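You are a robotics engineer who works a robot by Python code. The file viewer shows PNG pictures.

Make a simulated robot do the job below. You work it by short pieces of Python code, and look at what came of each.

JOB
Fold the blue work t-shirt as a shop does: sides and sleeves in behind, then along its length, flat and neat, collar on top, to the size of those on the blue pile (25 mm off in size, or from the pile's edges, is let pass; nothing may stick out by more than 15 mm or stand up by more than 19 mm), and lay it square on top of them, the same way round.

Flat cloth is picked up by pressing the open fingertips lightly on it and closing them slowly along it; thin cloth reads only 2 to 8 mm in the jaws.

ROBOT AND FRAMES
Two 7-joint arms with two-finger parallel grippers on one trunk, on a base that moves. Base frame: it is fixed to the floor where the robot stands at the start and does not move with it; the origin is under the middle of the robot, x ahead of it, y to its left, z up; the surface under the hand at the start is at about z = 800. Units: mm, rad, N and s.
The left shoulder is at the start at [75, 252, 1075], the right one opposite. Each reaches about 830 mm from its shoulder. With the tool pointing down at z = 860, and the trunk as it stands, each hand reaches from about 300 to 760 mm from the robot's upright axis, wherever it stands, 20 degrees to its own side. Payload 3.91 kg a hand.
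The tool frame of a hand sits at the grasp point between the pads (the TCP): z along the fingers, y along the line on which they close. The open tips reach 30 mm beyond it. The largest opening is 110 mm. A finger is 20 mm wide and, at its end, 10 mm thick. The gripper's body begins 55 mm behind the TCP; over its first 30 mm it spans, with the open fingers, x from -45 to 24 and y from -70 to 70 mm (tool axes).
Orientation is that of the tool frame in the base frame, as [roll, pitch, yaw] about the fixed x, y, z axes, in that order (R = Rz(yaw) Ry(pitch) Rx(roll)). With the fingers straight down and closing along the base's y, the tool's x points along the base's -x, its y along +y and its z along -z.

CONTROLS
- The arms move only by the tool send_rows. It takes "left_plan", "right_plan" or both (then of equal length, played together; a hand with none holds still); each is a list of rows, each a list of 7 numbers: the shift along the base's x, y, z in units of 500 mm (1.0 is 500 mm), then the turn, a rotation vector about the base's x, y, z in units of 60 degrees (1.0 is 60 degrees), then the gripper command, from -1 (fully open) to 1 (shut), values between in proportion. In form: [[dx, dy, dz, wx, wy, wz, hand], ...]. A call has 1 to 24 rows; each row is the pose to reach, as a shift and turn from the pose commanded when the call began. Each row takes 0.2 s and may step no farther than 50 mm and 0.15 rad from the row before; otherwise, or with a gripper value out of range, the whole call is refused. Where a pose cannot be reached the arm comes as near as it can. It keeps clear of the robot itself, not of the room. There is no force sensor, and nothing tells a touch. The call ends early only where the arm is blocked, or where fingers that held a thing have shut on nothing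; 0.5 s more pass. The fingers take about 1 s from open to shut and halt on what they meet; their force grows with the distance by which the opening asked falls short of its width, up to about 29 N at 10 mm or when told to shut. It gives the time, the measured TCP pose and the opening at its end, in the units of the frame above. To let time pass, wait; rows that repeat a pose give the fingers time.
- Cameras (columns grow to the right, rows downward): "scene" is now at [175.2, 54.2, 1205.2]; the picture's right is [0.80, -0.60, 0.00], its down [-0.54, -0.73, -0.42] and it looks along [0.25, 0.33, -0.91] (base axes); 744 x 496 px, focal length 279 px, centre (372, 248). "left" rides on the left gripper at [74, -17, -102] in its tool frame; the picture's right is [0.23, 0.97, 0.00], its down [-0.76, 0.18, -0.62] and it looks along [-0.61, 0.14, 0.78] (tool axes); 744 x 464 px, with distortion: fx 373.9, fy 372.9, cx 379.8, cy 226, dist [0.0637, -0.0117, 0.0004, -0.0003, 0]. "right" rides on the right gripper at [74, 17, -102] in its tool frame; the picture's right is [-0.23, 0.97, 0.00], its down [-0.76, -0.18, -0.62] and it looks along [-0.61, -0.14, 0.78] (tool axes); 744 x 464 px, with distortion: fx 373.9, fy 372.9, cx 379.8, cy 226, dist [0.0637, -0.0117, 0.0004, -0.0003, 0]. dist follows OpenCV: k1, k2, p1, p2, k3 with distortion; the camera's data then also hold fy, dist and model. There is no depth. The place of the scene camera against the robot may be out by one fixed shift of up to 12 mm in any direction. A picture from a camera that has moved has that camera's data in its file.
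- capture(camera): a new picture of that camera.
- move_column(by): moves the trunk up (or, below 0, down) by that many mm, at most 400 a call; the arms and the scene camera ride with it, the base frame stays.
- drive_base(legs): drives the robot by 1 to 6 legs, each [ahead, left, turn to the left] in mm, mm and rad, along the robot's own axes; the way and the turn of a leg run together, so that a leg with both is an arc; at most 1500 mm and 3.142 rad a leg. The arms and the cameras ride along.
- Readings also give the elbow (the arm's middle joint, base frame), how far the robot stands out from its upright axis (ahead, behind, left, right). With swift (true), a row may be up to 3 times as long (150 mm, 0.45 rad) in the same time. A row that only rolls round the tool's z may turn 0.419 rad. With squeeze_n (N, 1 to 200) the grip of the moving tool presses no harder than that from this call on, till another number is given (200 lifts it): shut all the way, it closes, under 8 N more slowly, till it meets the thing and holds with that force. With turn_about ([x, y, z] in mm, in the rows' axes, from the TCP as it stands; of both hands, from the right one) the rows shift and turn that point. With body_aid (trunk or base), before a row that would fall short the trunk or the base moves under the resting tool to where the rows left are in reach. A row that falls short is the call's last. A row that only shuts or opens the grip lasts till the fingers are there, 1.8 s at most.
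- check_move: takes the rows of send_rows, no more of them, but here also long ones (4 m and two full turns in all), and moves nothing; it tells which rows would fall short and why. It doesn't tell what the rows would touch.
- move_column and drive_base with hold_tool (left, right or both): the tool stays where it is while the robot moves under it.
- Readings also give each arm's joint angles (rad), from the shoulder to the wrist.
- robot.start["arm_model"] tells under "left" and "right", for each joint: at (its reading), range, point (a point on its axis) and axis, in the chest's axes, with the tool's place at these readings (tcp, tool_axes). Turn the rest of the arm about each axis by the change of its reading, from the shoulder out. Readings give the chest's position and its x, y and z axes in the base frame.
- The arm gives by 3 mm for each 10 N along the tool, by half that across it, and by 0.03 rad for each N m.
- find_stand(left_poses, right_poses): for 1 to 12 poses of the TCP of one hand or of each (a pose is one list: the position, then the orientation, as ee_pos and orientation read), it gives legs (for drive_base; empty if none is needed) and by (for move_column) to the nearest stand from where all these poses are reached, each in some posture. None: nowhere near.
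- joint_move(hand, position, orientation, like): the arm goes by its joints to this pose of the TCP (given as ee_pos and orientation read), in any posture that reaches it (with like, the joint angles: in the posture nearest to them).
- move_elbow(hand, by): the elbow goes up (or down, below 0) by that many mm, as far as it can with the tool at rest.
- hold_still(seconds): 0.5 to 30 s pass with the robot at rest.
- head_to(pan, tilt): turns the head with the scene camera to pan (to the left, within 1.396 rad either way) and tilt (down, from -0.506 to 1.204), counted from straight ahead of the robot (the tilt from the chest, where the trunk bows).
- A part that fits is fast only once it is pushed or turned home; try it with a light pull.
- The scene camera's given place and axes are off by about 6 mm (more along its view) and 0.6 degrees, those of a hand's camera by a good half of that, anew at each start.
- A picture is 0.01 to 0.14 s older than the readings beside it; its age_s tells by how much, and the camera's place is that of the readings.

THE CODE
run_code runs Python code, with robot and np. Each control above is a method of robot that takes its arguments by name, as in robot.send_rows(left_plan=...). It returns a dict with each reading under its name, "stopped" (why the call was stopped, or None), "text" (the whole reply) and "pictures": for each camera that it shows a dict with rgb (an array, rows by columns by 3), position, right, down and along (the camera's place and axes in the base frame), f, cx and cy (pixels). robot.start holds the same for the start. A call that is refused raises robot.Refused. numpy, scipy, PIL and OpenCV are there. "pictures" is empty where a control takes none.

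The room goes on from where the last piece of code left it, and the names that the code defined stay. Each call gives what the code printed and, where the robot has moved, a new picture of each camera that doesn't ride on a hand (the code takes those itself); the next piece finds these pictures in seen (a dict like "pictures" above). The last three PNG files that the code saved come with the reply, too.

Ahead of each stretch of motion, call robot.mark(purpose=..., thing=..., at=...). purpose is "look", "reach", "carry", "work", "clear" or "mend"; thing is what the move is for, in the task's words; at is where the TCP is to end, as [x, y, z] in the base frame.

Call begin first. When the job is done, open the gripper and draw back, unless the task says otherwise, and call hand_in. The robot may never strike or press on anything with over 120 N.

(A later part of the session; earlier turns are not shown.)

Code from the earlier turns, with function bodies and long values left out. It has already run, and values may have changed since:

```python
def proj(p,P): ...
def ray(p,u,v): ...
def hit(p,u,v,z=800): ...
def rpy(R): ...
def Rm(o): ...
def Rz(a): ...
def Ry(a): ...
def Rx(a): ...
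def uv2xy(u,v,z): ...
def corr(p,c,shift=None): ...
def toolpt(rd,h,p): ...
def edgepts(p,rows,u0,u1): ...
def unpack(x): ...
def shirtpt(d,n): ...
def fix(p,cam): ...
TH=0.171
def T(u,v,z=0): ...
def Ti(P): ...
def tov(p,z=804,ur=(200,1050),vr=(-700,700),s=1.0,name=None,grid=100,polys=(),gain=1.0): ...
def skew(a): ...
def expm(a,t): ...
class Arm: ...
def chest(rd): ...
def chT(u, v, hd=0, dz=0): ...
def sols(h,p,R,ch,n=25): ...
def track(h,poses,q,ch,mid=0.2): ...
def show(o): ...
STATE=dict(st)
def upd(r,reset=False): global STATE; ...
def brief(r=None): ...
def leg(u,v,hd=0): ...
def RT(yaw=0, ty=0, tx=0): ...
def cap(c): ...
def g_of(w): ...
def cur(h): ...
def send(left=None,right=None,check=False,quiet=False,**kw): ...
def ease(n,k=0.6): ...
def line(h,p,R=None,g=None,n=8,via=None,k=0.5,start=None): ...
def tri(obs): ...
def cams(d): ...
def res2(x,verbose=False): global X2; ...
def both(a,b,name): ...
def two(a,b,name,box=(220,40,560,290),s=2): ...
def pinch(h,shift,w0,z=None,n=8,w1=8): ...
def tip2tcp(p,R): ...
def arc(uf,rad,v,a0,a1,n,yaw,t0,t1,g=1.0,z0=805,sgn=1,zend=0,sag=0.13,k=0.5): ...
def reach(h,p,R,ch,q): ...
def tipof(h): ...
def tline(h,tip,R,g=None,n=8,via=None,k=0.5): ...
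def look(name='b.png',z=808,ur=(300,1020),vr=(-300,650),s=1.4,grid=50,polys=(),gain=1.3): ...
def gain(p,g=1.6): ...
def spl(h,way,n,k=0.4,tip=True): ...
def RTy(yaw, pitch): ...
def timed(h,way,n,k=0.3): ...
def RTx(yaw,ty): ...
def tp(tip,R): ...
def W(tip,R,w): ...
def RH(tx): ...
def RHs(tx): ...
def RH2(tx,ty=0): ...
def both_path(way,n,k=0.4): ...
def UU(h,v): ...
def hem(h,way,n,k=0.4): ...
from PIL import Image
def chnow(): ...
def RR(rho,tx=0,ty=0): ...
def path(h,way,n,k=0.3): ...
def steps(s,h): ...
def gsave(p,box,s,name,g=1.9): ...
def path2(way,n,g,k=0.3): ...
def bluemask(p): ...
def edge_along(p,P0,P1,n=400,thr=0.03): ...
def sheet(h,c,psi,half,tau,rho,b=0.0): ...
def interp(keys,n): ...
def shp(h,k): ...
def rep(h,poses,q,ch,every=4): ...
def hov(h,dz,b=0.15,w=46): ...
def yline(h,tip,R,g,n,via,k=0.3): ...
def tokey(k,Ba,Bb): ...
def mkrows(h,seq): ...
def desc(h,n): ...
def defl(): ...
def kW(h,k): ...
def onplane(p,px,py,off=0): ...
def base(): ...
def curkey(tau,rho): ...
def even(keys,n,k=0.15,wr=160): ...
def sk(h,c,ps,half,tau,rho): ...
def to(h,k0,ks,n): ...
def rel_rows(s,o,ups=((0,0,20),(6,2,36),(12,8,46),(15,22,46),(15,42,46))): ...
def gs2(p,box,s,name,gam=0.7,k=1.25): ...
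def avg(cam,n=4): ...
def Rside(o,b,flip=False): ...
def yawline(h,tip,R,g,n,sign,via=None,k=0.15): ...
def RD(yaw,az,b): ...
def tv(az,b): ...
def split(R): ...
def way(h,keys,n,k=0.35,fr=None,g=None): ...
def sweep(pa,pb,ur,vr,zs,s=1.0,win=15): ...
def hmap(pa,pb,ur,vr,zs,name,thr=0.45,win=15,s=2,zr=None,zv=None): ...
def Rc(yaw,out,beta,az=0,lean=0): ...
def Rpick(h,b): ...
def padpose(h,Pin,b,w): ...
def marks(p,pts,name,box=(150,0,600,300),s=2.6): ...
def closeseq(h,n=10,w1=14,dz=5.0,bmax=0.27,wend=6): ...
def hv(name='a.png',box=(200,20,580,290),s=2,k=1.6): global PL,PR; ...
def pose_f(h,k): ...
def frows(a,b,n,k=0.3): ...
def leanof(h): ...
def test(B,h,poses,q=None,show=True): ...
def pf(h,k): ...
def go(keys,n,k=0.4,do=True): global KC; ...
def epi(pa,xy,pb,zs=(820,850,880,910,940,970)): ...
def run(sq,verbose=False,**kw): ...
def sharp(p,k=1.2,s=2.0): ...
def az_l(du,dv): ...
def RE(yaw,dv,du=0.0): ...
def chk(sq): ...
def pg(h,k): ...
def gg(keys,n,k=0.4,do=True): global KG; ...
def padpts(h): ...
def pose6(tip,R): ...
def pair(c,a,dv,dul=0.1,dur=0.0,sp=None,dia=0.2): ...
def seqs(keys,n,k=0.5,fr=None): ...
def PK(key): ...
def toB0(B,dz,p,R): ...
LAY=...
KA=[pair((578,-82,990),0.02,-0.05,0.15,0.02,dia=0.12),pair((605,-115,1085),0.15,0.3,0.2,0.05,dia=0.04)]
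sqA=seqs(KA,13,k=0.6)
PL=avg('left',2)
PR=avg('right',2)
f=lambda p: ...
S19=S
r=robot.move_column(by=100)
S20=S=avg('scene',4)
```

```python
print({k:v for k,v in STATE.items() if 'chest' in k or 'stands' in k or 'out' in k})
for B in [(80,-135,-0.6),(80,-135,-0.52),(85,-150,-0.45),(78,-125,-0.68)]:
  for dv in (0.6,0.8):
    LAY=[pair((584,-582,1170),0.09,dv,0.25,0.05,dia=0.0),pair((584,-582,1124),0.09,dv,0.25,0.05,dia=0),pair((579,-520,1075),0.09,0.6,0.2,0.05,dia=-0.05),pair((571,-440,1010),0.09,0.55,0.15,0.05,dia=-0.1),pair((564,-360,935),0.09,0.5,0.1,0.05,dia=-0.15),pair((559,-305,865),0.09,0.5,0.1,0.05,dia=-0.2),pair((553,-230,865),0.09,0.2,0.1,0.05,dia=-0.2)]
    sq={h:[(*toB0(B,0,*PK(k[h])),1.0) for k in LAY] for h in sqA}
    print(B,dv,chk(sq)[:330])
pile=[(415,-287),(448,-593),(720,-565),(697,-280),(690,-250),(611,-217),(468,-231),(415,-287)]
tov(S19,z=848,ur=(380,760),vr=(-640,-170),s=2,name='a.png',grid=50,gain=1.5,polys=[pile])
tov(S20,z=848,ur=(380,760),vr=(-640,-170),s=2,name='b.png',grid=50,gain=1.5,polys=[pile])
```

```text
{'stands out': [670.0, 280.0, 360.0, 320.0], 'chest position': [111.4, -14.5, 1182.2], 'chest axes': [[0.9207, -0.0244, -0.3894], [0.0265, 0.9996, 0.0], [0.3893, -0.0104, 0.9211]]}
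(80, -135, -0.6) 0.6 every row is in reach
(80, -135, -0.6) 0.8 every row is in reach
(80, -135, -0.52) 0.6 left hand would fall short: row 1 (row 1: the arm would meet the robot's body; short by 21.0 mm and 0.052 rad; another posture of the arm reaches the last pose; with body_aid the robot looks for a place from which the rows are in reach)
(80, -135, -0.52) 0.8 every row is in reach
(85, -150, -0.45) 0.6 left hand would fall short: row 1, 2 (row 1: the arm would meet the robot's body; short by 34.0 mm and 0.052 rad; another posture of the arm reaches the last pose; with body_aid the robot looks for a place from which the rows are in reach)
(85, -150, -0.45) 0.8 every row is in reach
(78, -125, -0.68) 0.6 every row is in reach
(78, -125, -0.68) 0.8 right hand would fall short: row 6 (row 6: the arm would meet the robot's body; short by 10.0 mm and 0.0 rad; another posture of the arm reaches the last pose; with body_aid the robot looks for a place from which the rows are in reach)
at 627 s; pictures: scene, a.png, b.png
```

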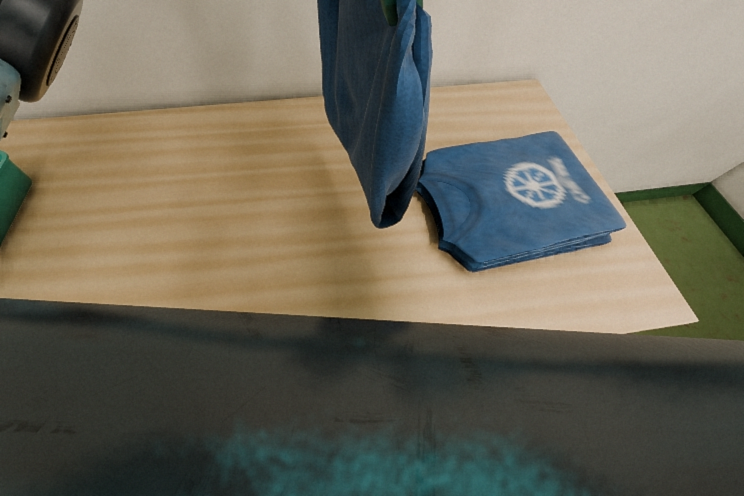

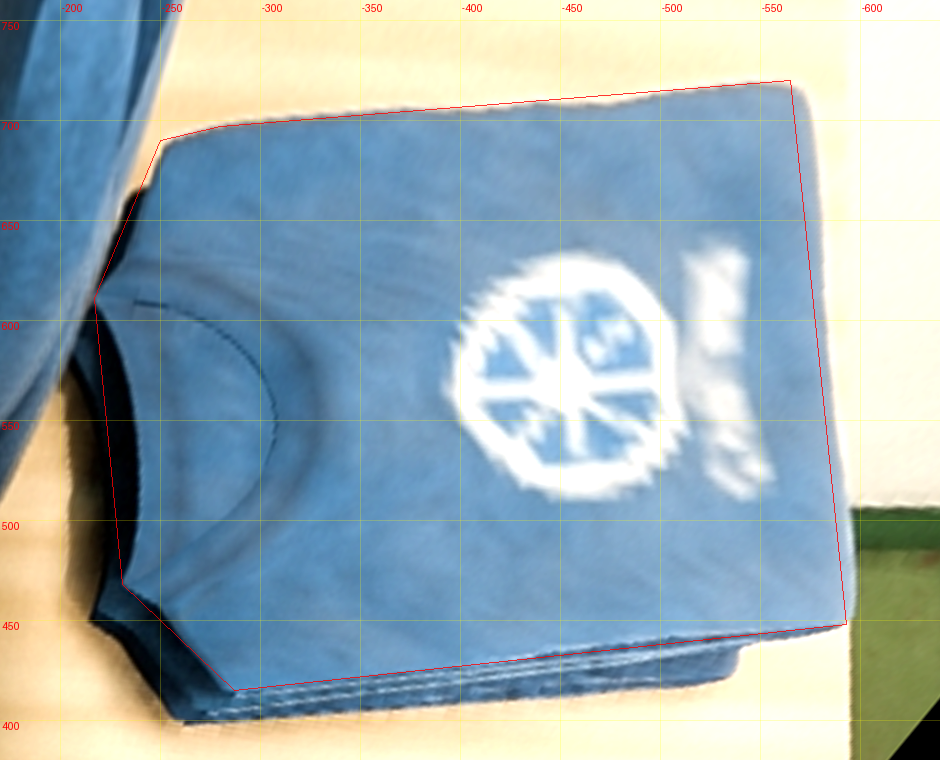

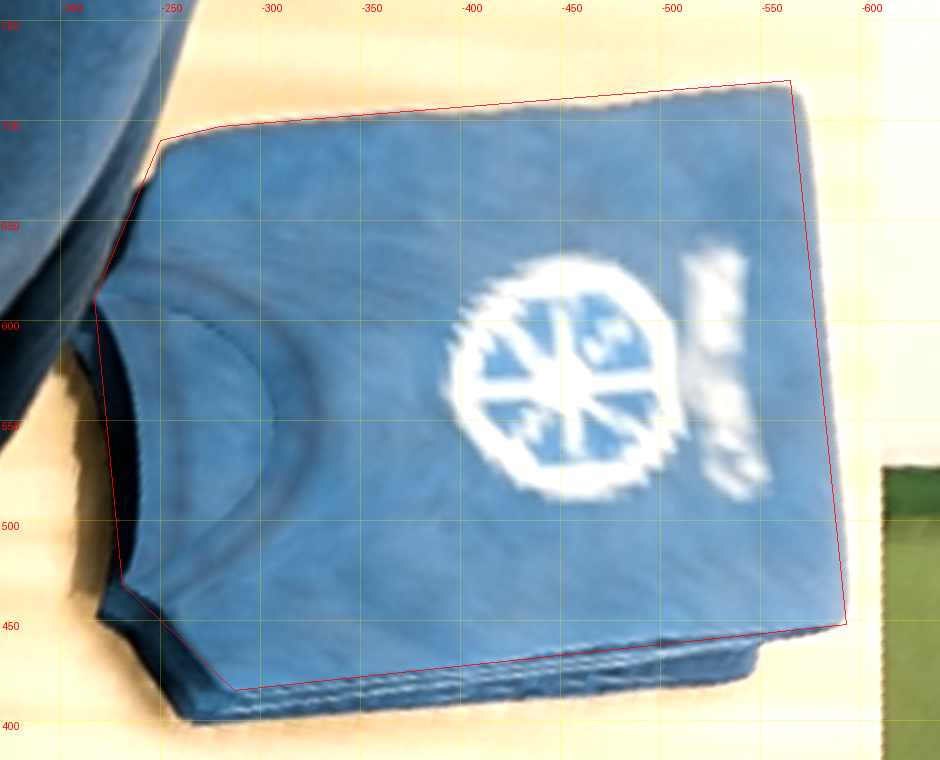

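```python
l=leg(80,-135,-0.58); print(l)
r=robot.drive_base(legs=[l]); upd(r,True); brief()
S21=S=avg('scene',3); PL=avg('left',2); PR=avg('right',2)
f=lambda p:np.clip(255*(p['rgb']/255.)**0.7*1.2,0,255).astype(np.uint8)
Image.fromarray(np.hstack([f(PL),f(PR)])).save('b.png'); gsave(S,(150,0,600,330),3,'a.png')
```

```text
[48.36718519547698, -101.3022229142593, -0.3809999999999999]
t 628.6 stopped None base [  78.4 -136.3] -0.582 chest [133.6, -137.3, 1182.0]
  left [ 623.3 -432.2 1212.7] rot [-0.236  0.478  2.907] w 6.6 q [2.039, 0.14, -0.904, 1.115, 1.199, -1.854, -1.885] elb [ 552. -120. 1216.]
  right [ 451.5 -391.3 1213.1] rot [-0.303 -0.023 -0.273] w 8.0 q [2.412, 0.08, -1.445, 1.442, -1.349, 2.009, -2.08] elb [ 238. -540. 1321.]
at 630 s; pictures: scene, b.png, a.png
```

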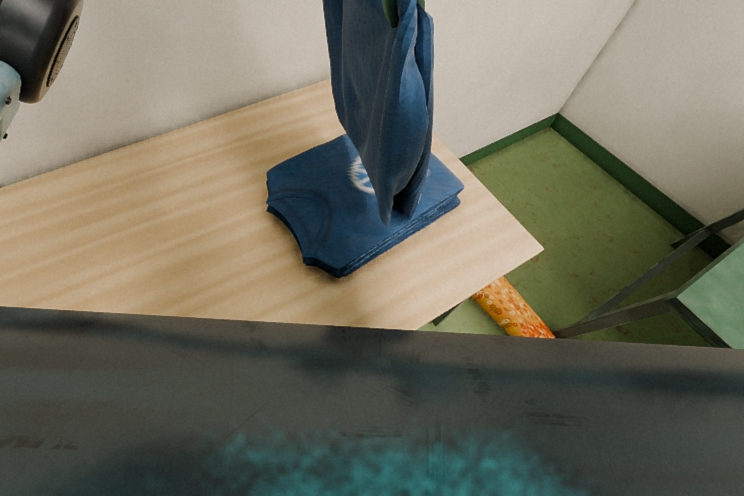

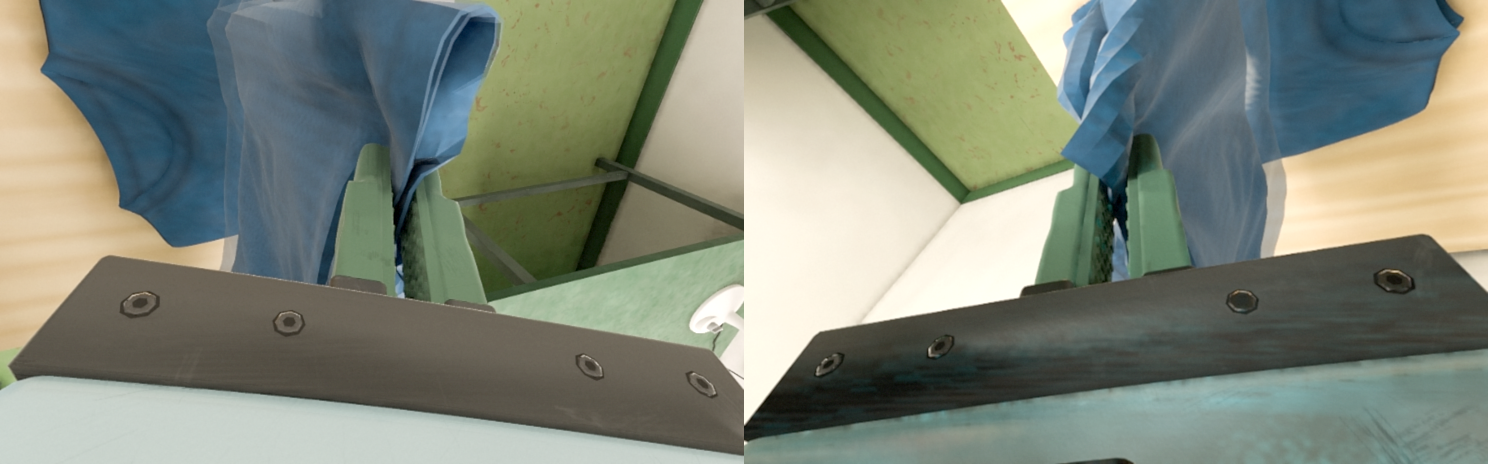

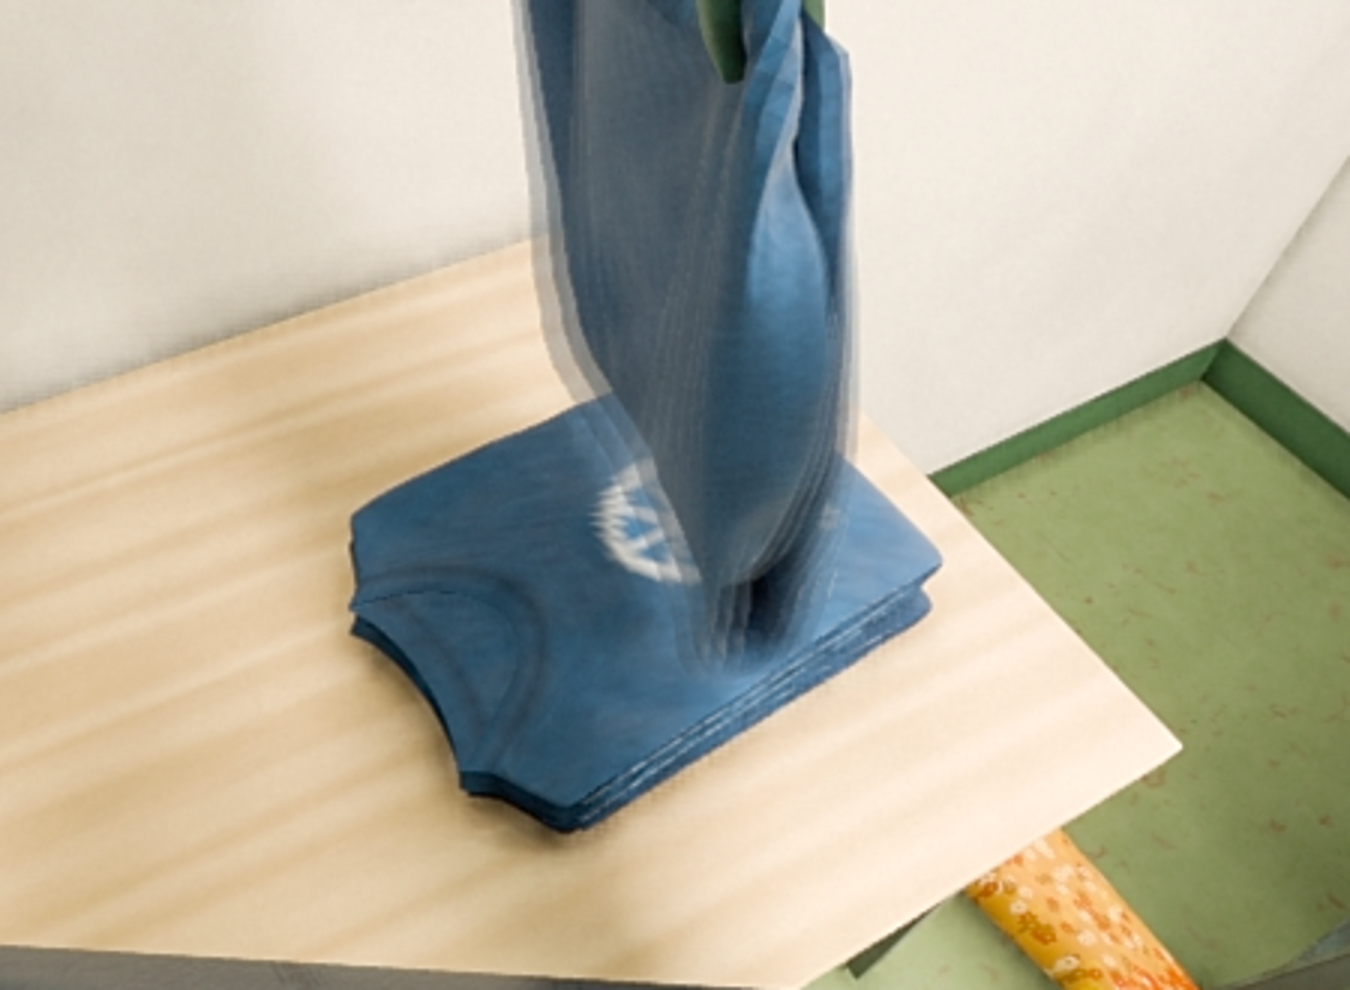

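```python
def atu(p,px,py,u):
    d=Rz(-TH)@ray(p,px,py); o=Ti(p['position']); return (o+d*(u-o[0])/d[0]).round(0)
for u in (455,468,480): print(atu(S19,380,247,u),atu(S20,385,226,u))
for u in (725,740): print(atu(S19,321,128,u),atu(S20,328,120,u))
K=[pair((582,-568,1165),0.09,0.62,0.25,0.05,dia=0.02)]
sq=seqs(K,12,k=0.9); print({h:steps(sq[h],h) for h in sq})
run(sq)
S22=S=avg('scene',1); PL=avg('left',1); PR=avg('right',1)
Image.fromarray(np.hstack([f(PL),f(PR)])).save('b.png'); gsave(S,(230,0,630,330),3,'a.png')
```

```text
[ 455. -108.  843.] [ 455. -115.  943.]
[ 468. -111.  817.] [ 468. -118.  921.]
[ 480. -114.  793.] [ 480. -121.  901.]
[725. -40. 827.] [725. -46. 923.]
[740. -39. 815.] [740. -45. 911.]
{'left': array([15.069,  0.053]), 'right': array([21.642,  0.058])}
t 635.4 stopped None base [  78.4 -136.4] -0.582 chest [133.8, -136.4, 1182.8]
  left [ 663.9 -542.5 1188.3] rot [ 0.409 -0.912 -2.871] w 6.6 q [2.019, -0.058, -0.922, 0.775, 0.97, -1.391, -1.738] elb [ 514. -174. 1209.]
  right [ 489.3 -557.8 1189.4] rot [-0.619 -0.082  0.067] w 8.0 q [2.541, 0.25, -1.873, 1.452, -1.593, 1.723, -2.721] elb [ 190. -578. 1346.]
at 636 s; pictures: scene, b.png, a.png
```

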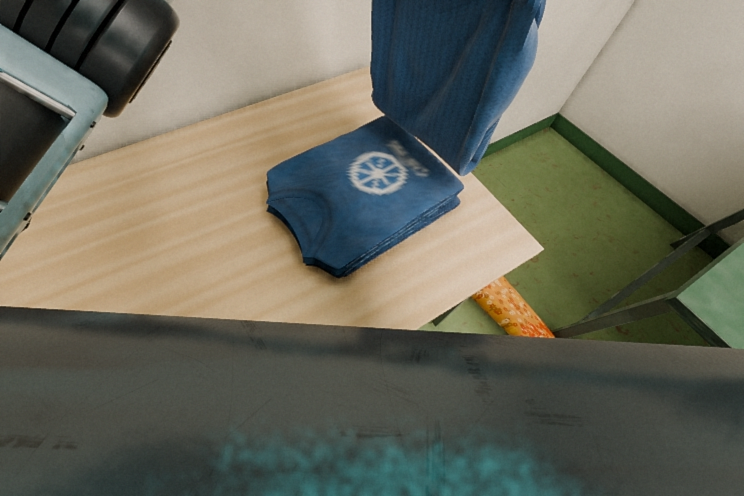

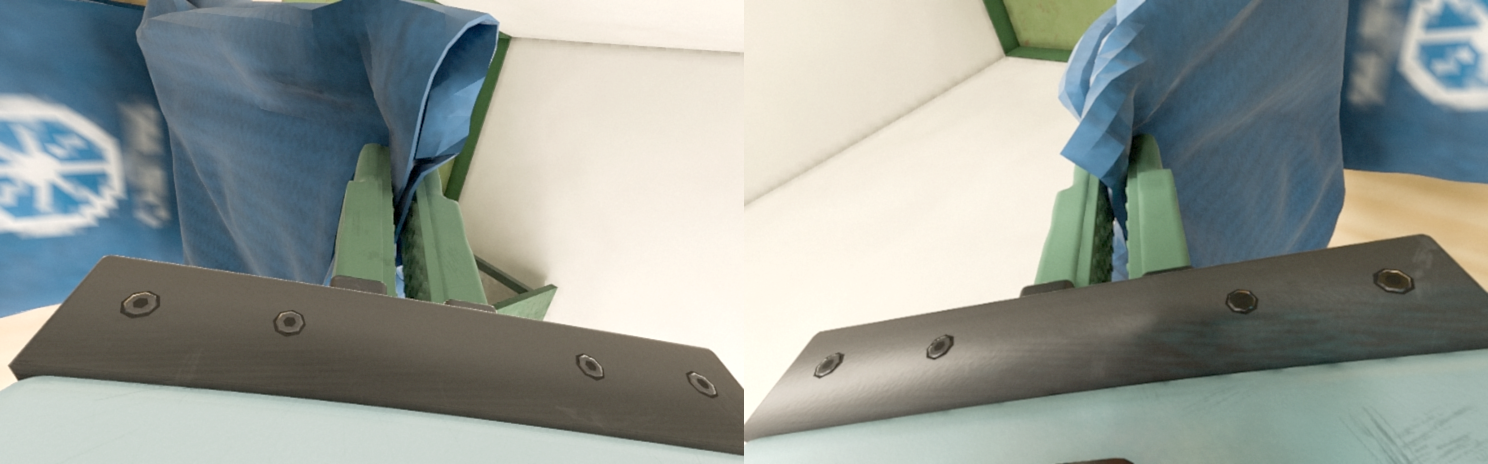

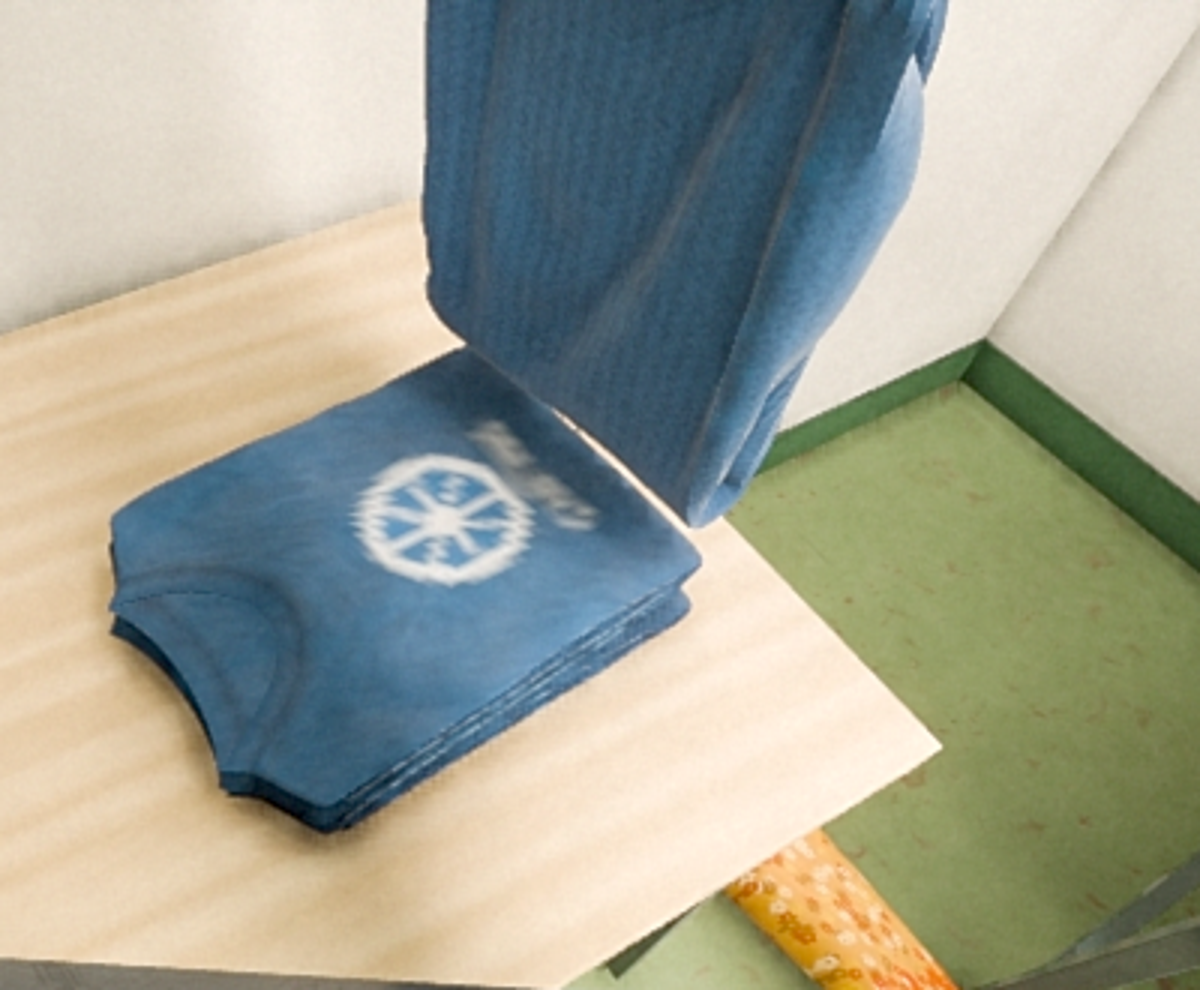

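```python
S22=S=avg('scene',2); PL=avg('left',1); PR=avg('right',1)
for z in (885,895,905):
    print(z,'near',Ti(hit(S,462,175,z)).round(0),'mid',Ti(hit(S,420,138,z)).round(0),'far',Ti(hit(S,374,103,z)).round(0),'| L',Ti(hit(PL,137,30,z)).round(0),Ti(hit(PL,170,150,z)).round(0),Ti(hit(PL,184,260,z)).round(0),'| R',Ti(hit(PR,602,10,z)).round(0),Ti(hit(PR,597,100,z)).round(0),Ti(hit(PR,601,180,z)).round(0))
print('pile',Ti(hit(S,463,187,848)).round(0),Ti(hit(S,385,116,848)).round(0))
Image.fromarray(np.hstack([f(PL),f(PR)])).save('b.png'); gs2(S,(330,60,520,220),6,'a.png')
print(tipof('left'),tipof('right'))
```

```text
885 near [ 455. -576.  885.] mid [ 579. -562.  885.] far [ 723. -534.  885.] | L [ 689. -523.  885.] [ 595. -546.  885.] [ 476. -562.  885.] | R [ 535. -554.  885.] [ 611. -542.  885.] [ 700. -521.  885.]
895 near [ 449. -567.  895.] mid [ 570. -554.  895.] far [ 711. -527.  895.] | L [ 689. -521.  895.] [ 598. -544.  895.] [ 482. -560.  895.] | R [ 532. -552.  895.] [ 605. -541.  895.] [ 692. -520.  895.]
905 near [ 444. -559.  905.] mid [ 562. -546.  905.] far [ 699. -519.  905.] | L [ 690. -519.  905.] [ 601. -542.  905.] [ 488. -557.  905.] | R [ 528. -550.  905.] [ 600. -539.  905.] [ 684. -519.  905.]
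pile [ 449. -588.  848.] [ 713. -560.  848.]
[ 672.078 -559.871 1165.   ] [ 491.922 -576.129 1165.   ]
at 636 s; pictures: b.png, a.png
```

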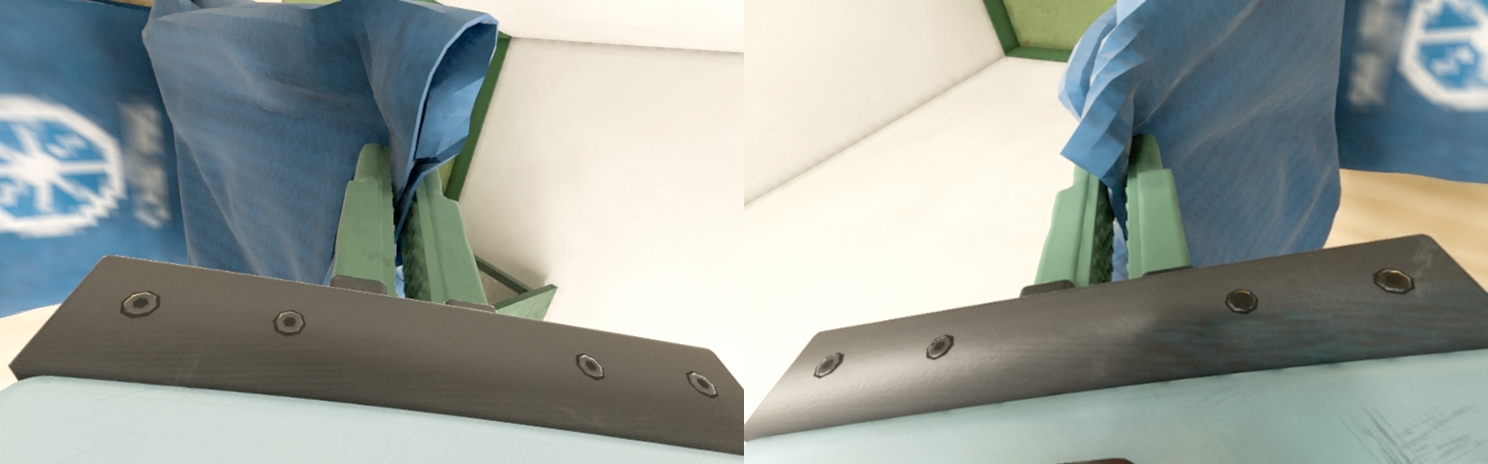

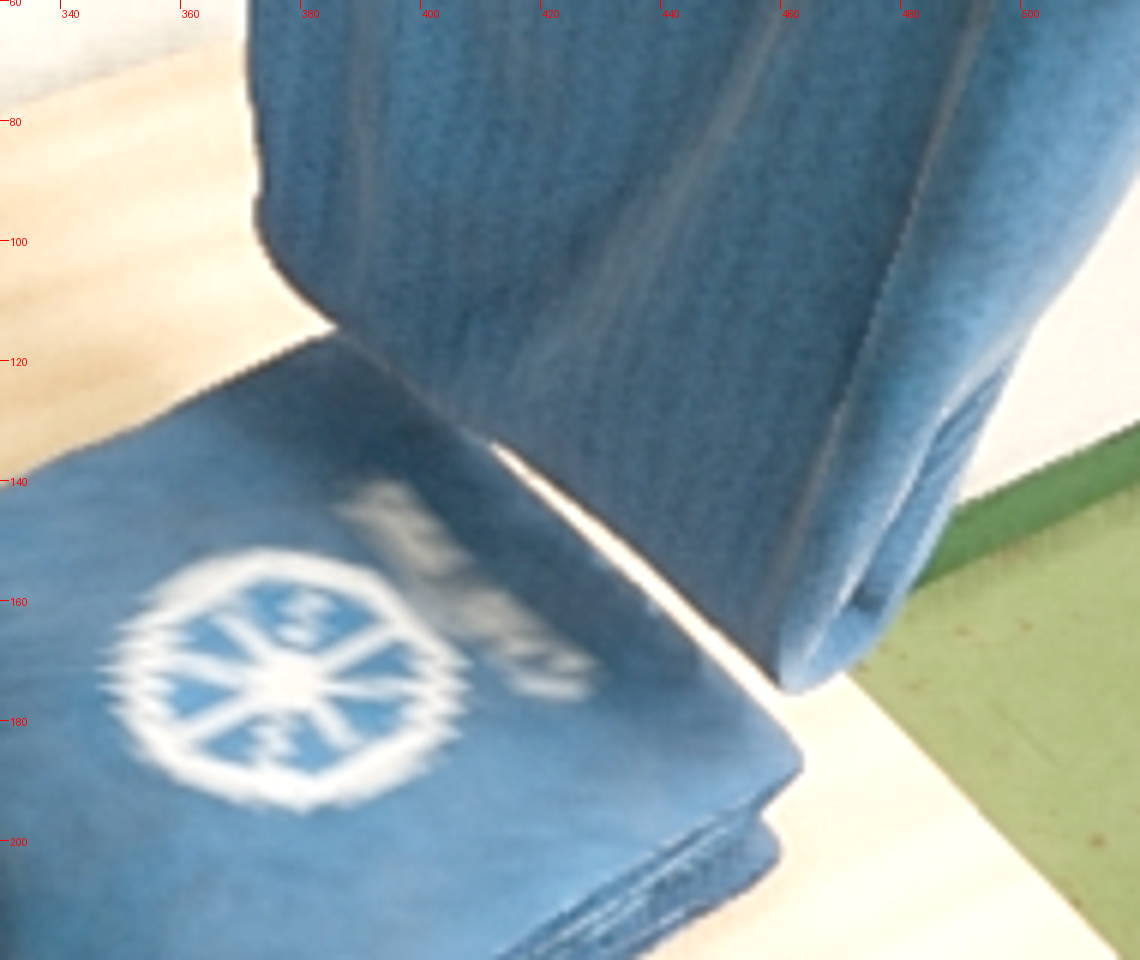

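```python
K=[pair((584,-582,1142),0.06,0.66,0.25,0.05,dia=0.02),pair((584,-584,1114),0.055,0.66,0.25,0.05,dia=0.02)]
sq=seqs(K,10,k=0.9); print({h:steps(sq[h],h) for h in sq})
run(sq)
S23=S=avg('scene',2); PL=avg('left',1); PR=avg('right',1)
Image.fromarray(np.hstack([f(PL),f(PR)])).save('b.png'); gs2(S,(330,60,520,220),6,'a.png')
```

```text
{'left': array([7.871, 0.015]), 'right': array([7.822, 0.014])}
t 638.4 stopped None base [  78.4 -136.4] -0.582 chest [133.7, -136.6, 1182.8]
  left [ 666.4 -560.6 1136.4] rot [ 0.39  -0.983 -2.885] w 6.6 q [1.92, -0.066, -0.925, 0.773, 0.948, -1.271, -1.778] elb [ 513. -177. 1177.]
  right [ 491.5 -570.4 1137.8] rot [-0.658 -0.075  0.034] w 8.0 q [2.47, 0.255, -1.93, 1.501, -1.672, 1.677, -2.628] elb [ 199. -587. 1324.]
at 639 s; pictures: scene, b.png, a.png
```

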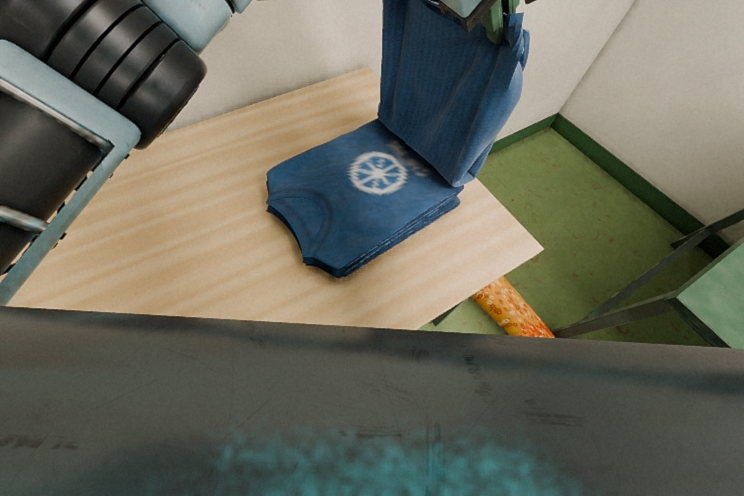

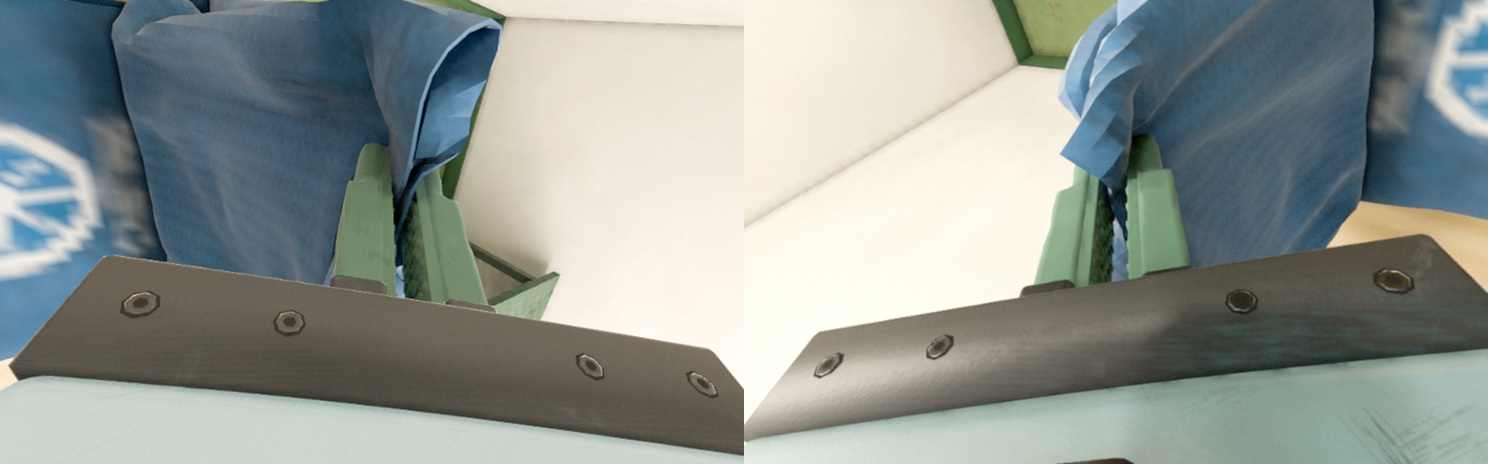

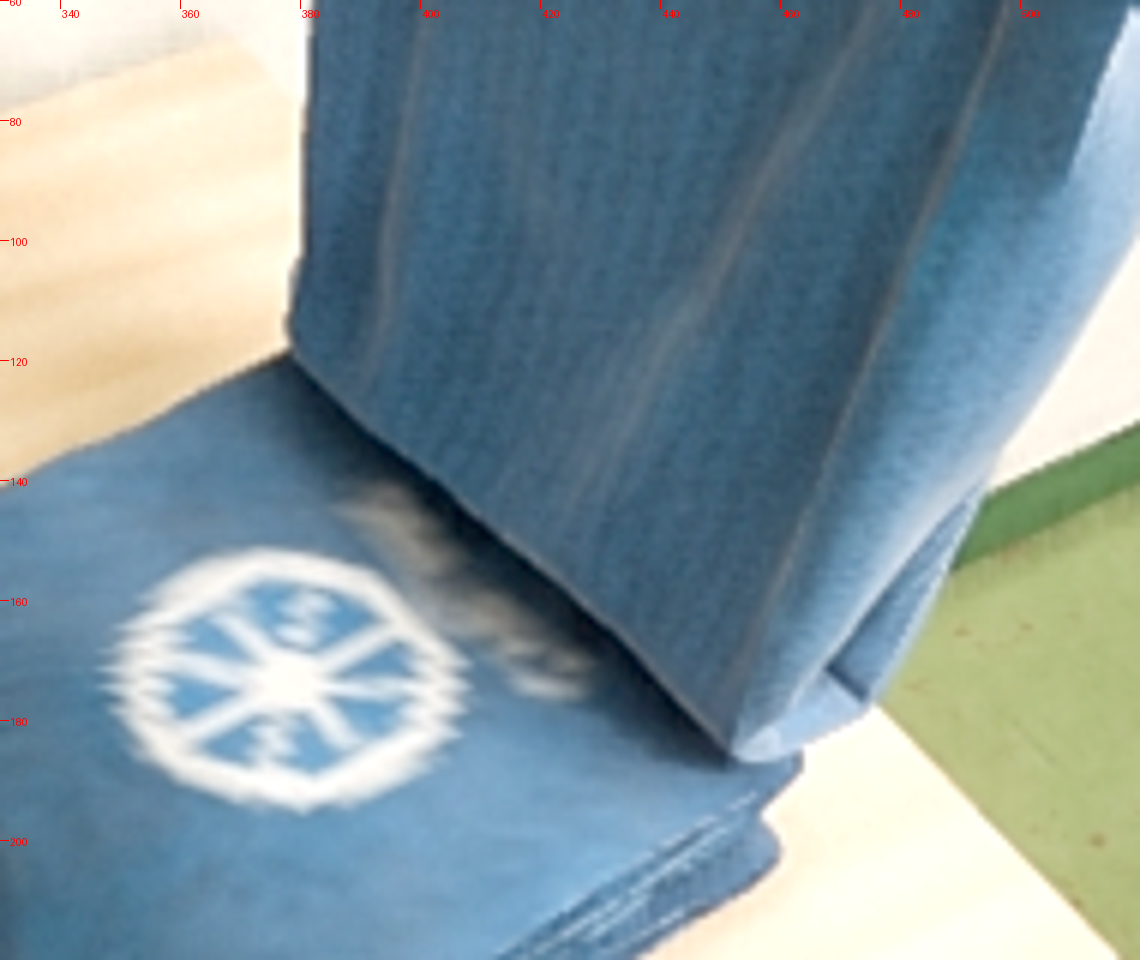

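```python
for z in (850,856):
    print(z,[tuple(Ti(hit(S,*p,z)).round(0)[:2]) for p in [(452,186),(434,166),(410,146),(379,119),(474,178)]])
    print(' L',[tuple(Ti(hit(PL,*p,z)).round(0)[:2]) for p in [(112,35),(125,110),(148,180),(163,255)]])
    print(' R',[tuple(Ti(hit(PR,*p,z)).round(0)[:2]) for p in [(629,10),(622,100),(620,170),(617,202)]])
tov(S,z=850,ur=(380,760),vr=(-660,-400),s=2.5,name='a.png',grid=50,gain=1.6,polys=[pile])
```

```text
850 [(np.float64(461.0), np.float64(-568.0)), (np.float64(524.0), np.float64(-567.0)), (np.float64(599.0), np.float64(-555.0)), (np.float64(709.0), np.float64(-540.0)), (np.float64(455.0), np.float64(-621.0))]
 L [(np.float64(686.0), np.float64(-535.0)), (np.float64(634.0), np.float64(-539.0)), (np.float64(575.0), np.float64(-552.0)), (np.float64(497.0), np.float64(-562.0))]
 R [(np.float64(534.0), np.float64(-557.0)), (np.float64(604.0), np.float64(-548.0)), (np.float64(676.0), np.float64(-535.0)), (np.float64(716.0), np.float64(-530.0))]
856 [(np.float64(458.0), np.float64(-563.0)), (np.float64(520.0), np.float64(-563.0)), (np.float64(594.0), np.float64(-551.0)), (np.float64(702.0), np.float64(-536.0)), (np.float64(452.0), np.float64(-616.0))]
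 L [(np.float64(686.0), np.float64(-534.0)), (np.float64(635.0), np.float64(-538.0)), (np.float64(577.0), np.float64(-551.0)), (np.float64(501.0), np.float64(-561.0))]
 R [(np.float64(532.0), np.float64(-556.0)), (np.float64(601.0), np.float64(-547.0)), (np.float64(671.0), np.float64(-535.0)), (np.float64(710.0), np.float64(-530.0))]
at 639 s; pictures: a.png
```

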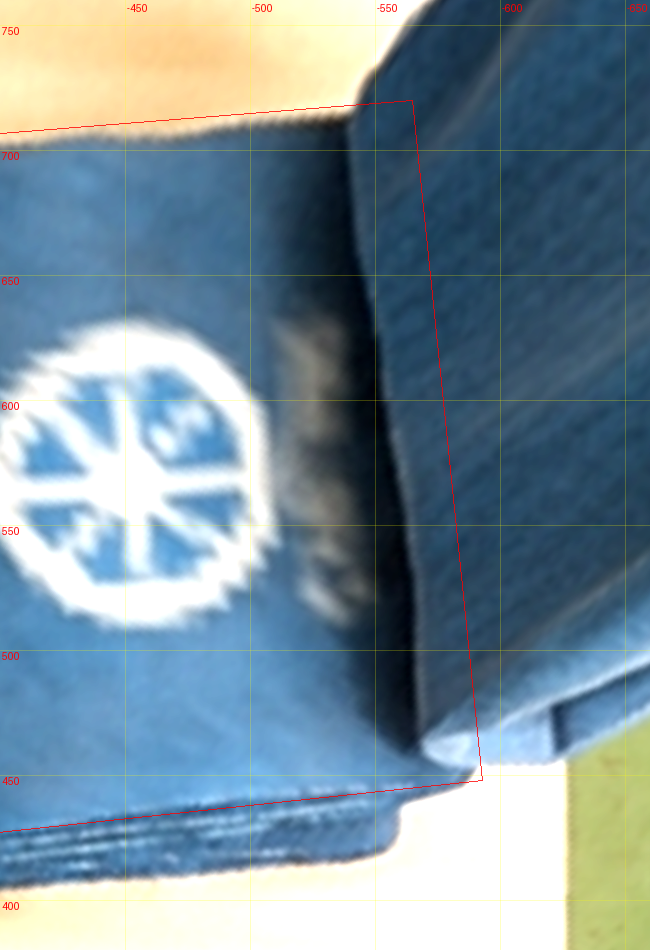

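```python
def laykey(h,x,yaw,dv,dul,dia):
    v=-586+x; return pair((584-28*x/272,v,852+h),yaw,dv,dul,0.05,dia=dia)
K=[laykey(255,32,0.065,0.66,0.25,0.0),laykey(225,75,0.075,0.65,0.22,-0.03),laykey(185,122,0.085,0.62,0.2,-0.06),laykey(135,172,0.09,0.6,0.17,-0.1)]
sq=seqs(K,12,k=0.5,fr=[0.16,0.4,0.69,1.0]); print({h:steps(sq[h],h) for h in sq})
run(sq)
S24=S=avg('scene',2); PL=avg('left',1); PR=avg('right',1)
Image.fromarray(np.hstack([f(PL),f(PR)])).save('b.png'); gs2(S,(250,40,520,290),4,'a.png')
```

```text
{'left': array([23.208,  0.016]), 'right': array([22.719,  0.018])}
t 644.2 stopped None base [  78.4 -136.4] -0.584 chest [133.8, -136.5, 1182.0]
  left [ 650.  -389.3 1011.4] rot [-0.348  0.902  2.981] w 6.6 q [1.52, 0.492, -0.949, 1.651, 0.983, -1.37, -1.634] elb [ 573.    1. 1057.]
  right [ 473.4 -404.1 1011.9] rot [-0.6   -0.048  0.186] w 8.0 q [2.307, -0.024, -1.934, 1.663, -1.649, 1.641, -2.288] elb [ 270. -523. 1274.]
at 645 s; pictures: scene, b.png, a.png
```

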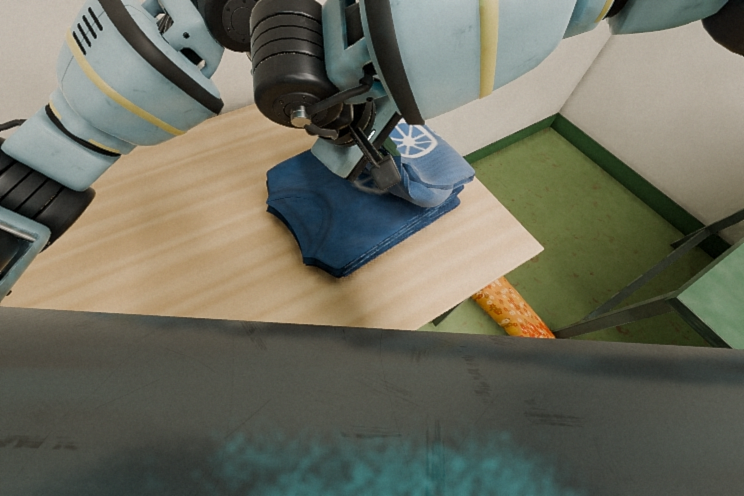

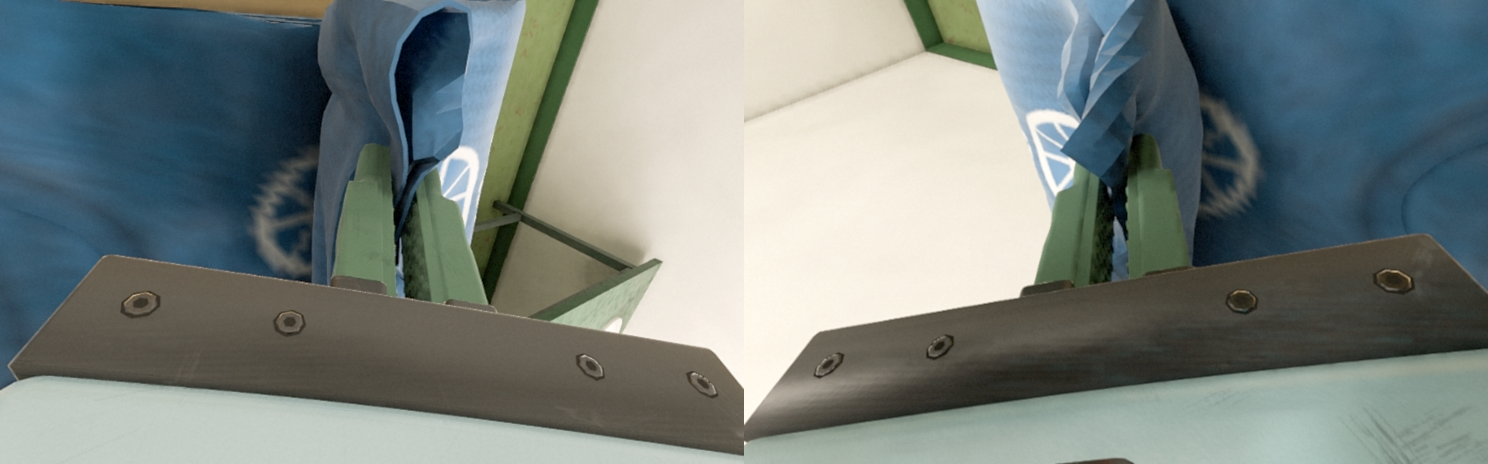

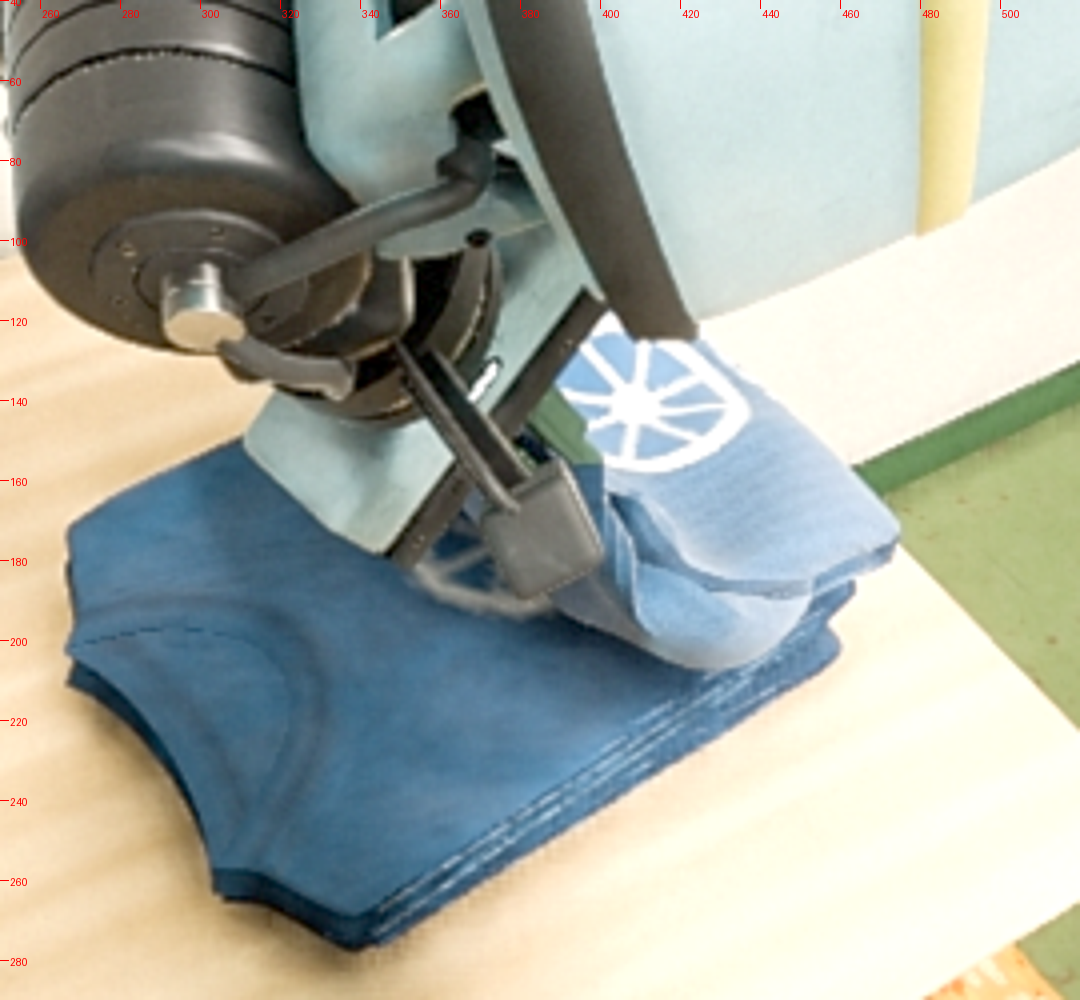

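```python
def H(p,pts,z): return [tuple(int(x) for x in Ti(hit(p,*q,z)).round(0)[:2]) for q in pts]
for z in (860,870,880,890):
    print(z,'S',H(S,[(474,174),(455,155),(430,127),(473,181)],z),'L',H(PL,[(526,2),(503,100),(478,215)],z),'R',H(PR,[(231,2),(262,90),(295,190)],z))
gs2(S,(380,110,500,230),8,'a.png')
gs2(PL,(280,0,600,280),3.5,'b.png'); gs2(PR,(200,0,520,280),3.5,'c.png')
```

```text
860 S [(458, -619), (520, -618), (617, -621), (445, -605)] L [(742, -630), (664, -637), (539, -652)] R [(473, -650), (546, -645), (668, -640)]
870 S [(453, -610), (513, -609), (609, -613), (440, -597)] L [(740, -616), (665, -624), (546, -638)] R [(470, -636), (539, -632), (656, -627)]
880 S [(448, -602), (507, -600), (600, -604), (435, -589)] L [(738, -603), (667, -610), (553, -623)] R [(466, -623), (532, -619), (643, -614)]
890 S [(442, -593), (500, -592), (591, -595), (430, -580)] L [(737, -590), (668, -596), (560, -609)] R [(462, -609), (526, -605), (631, -601)]
at 645 s; pictures: a.png, b.png, c.png
```

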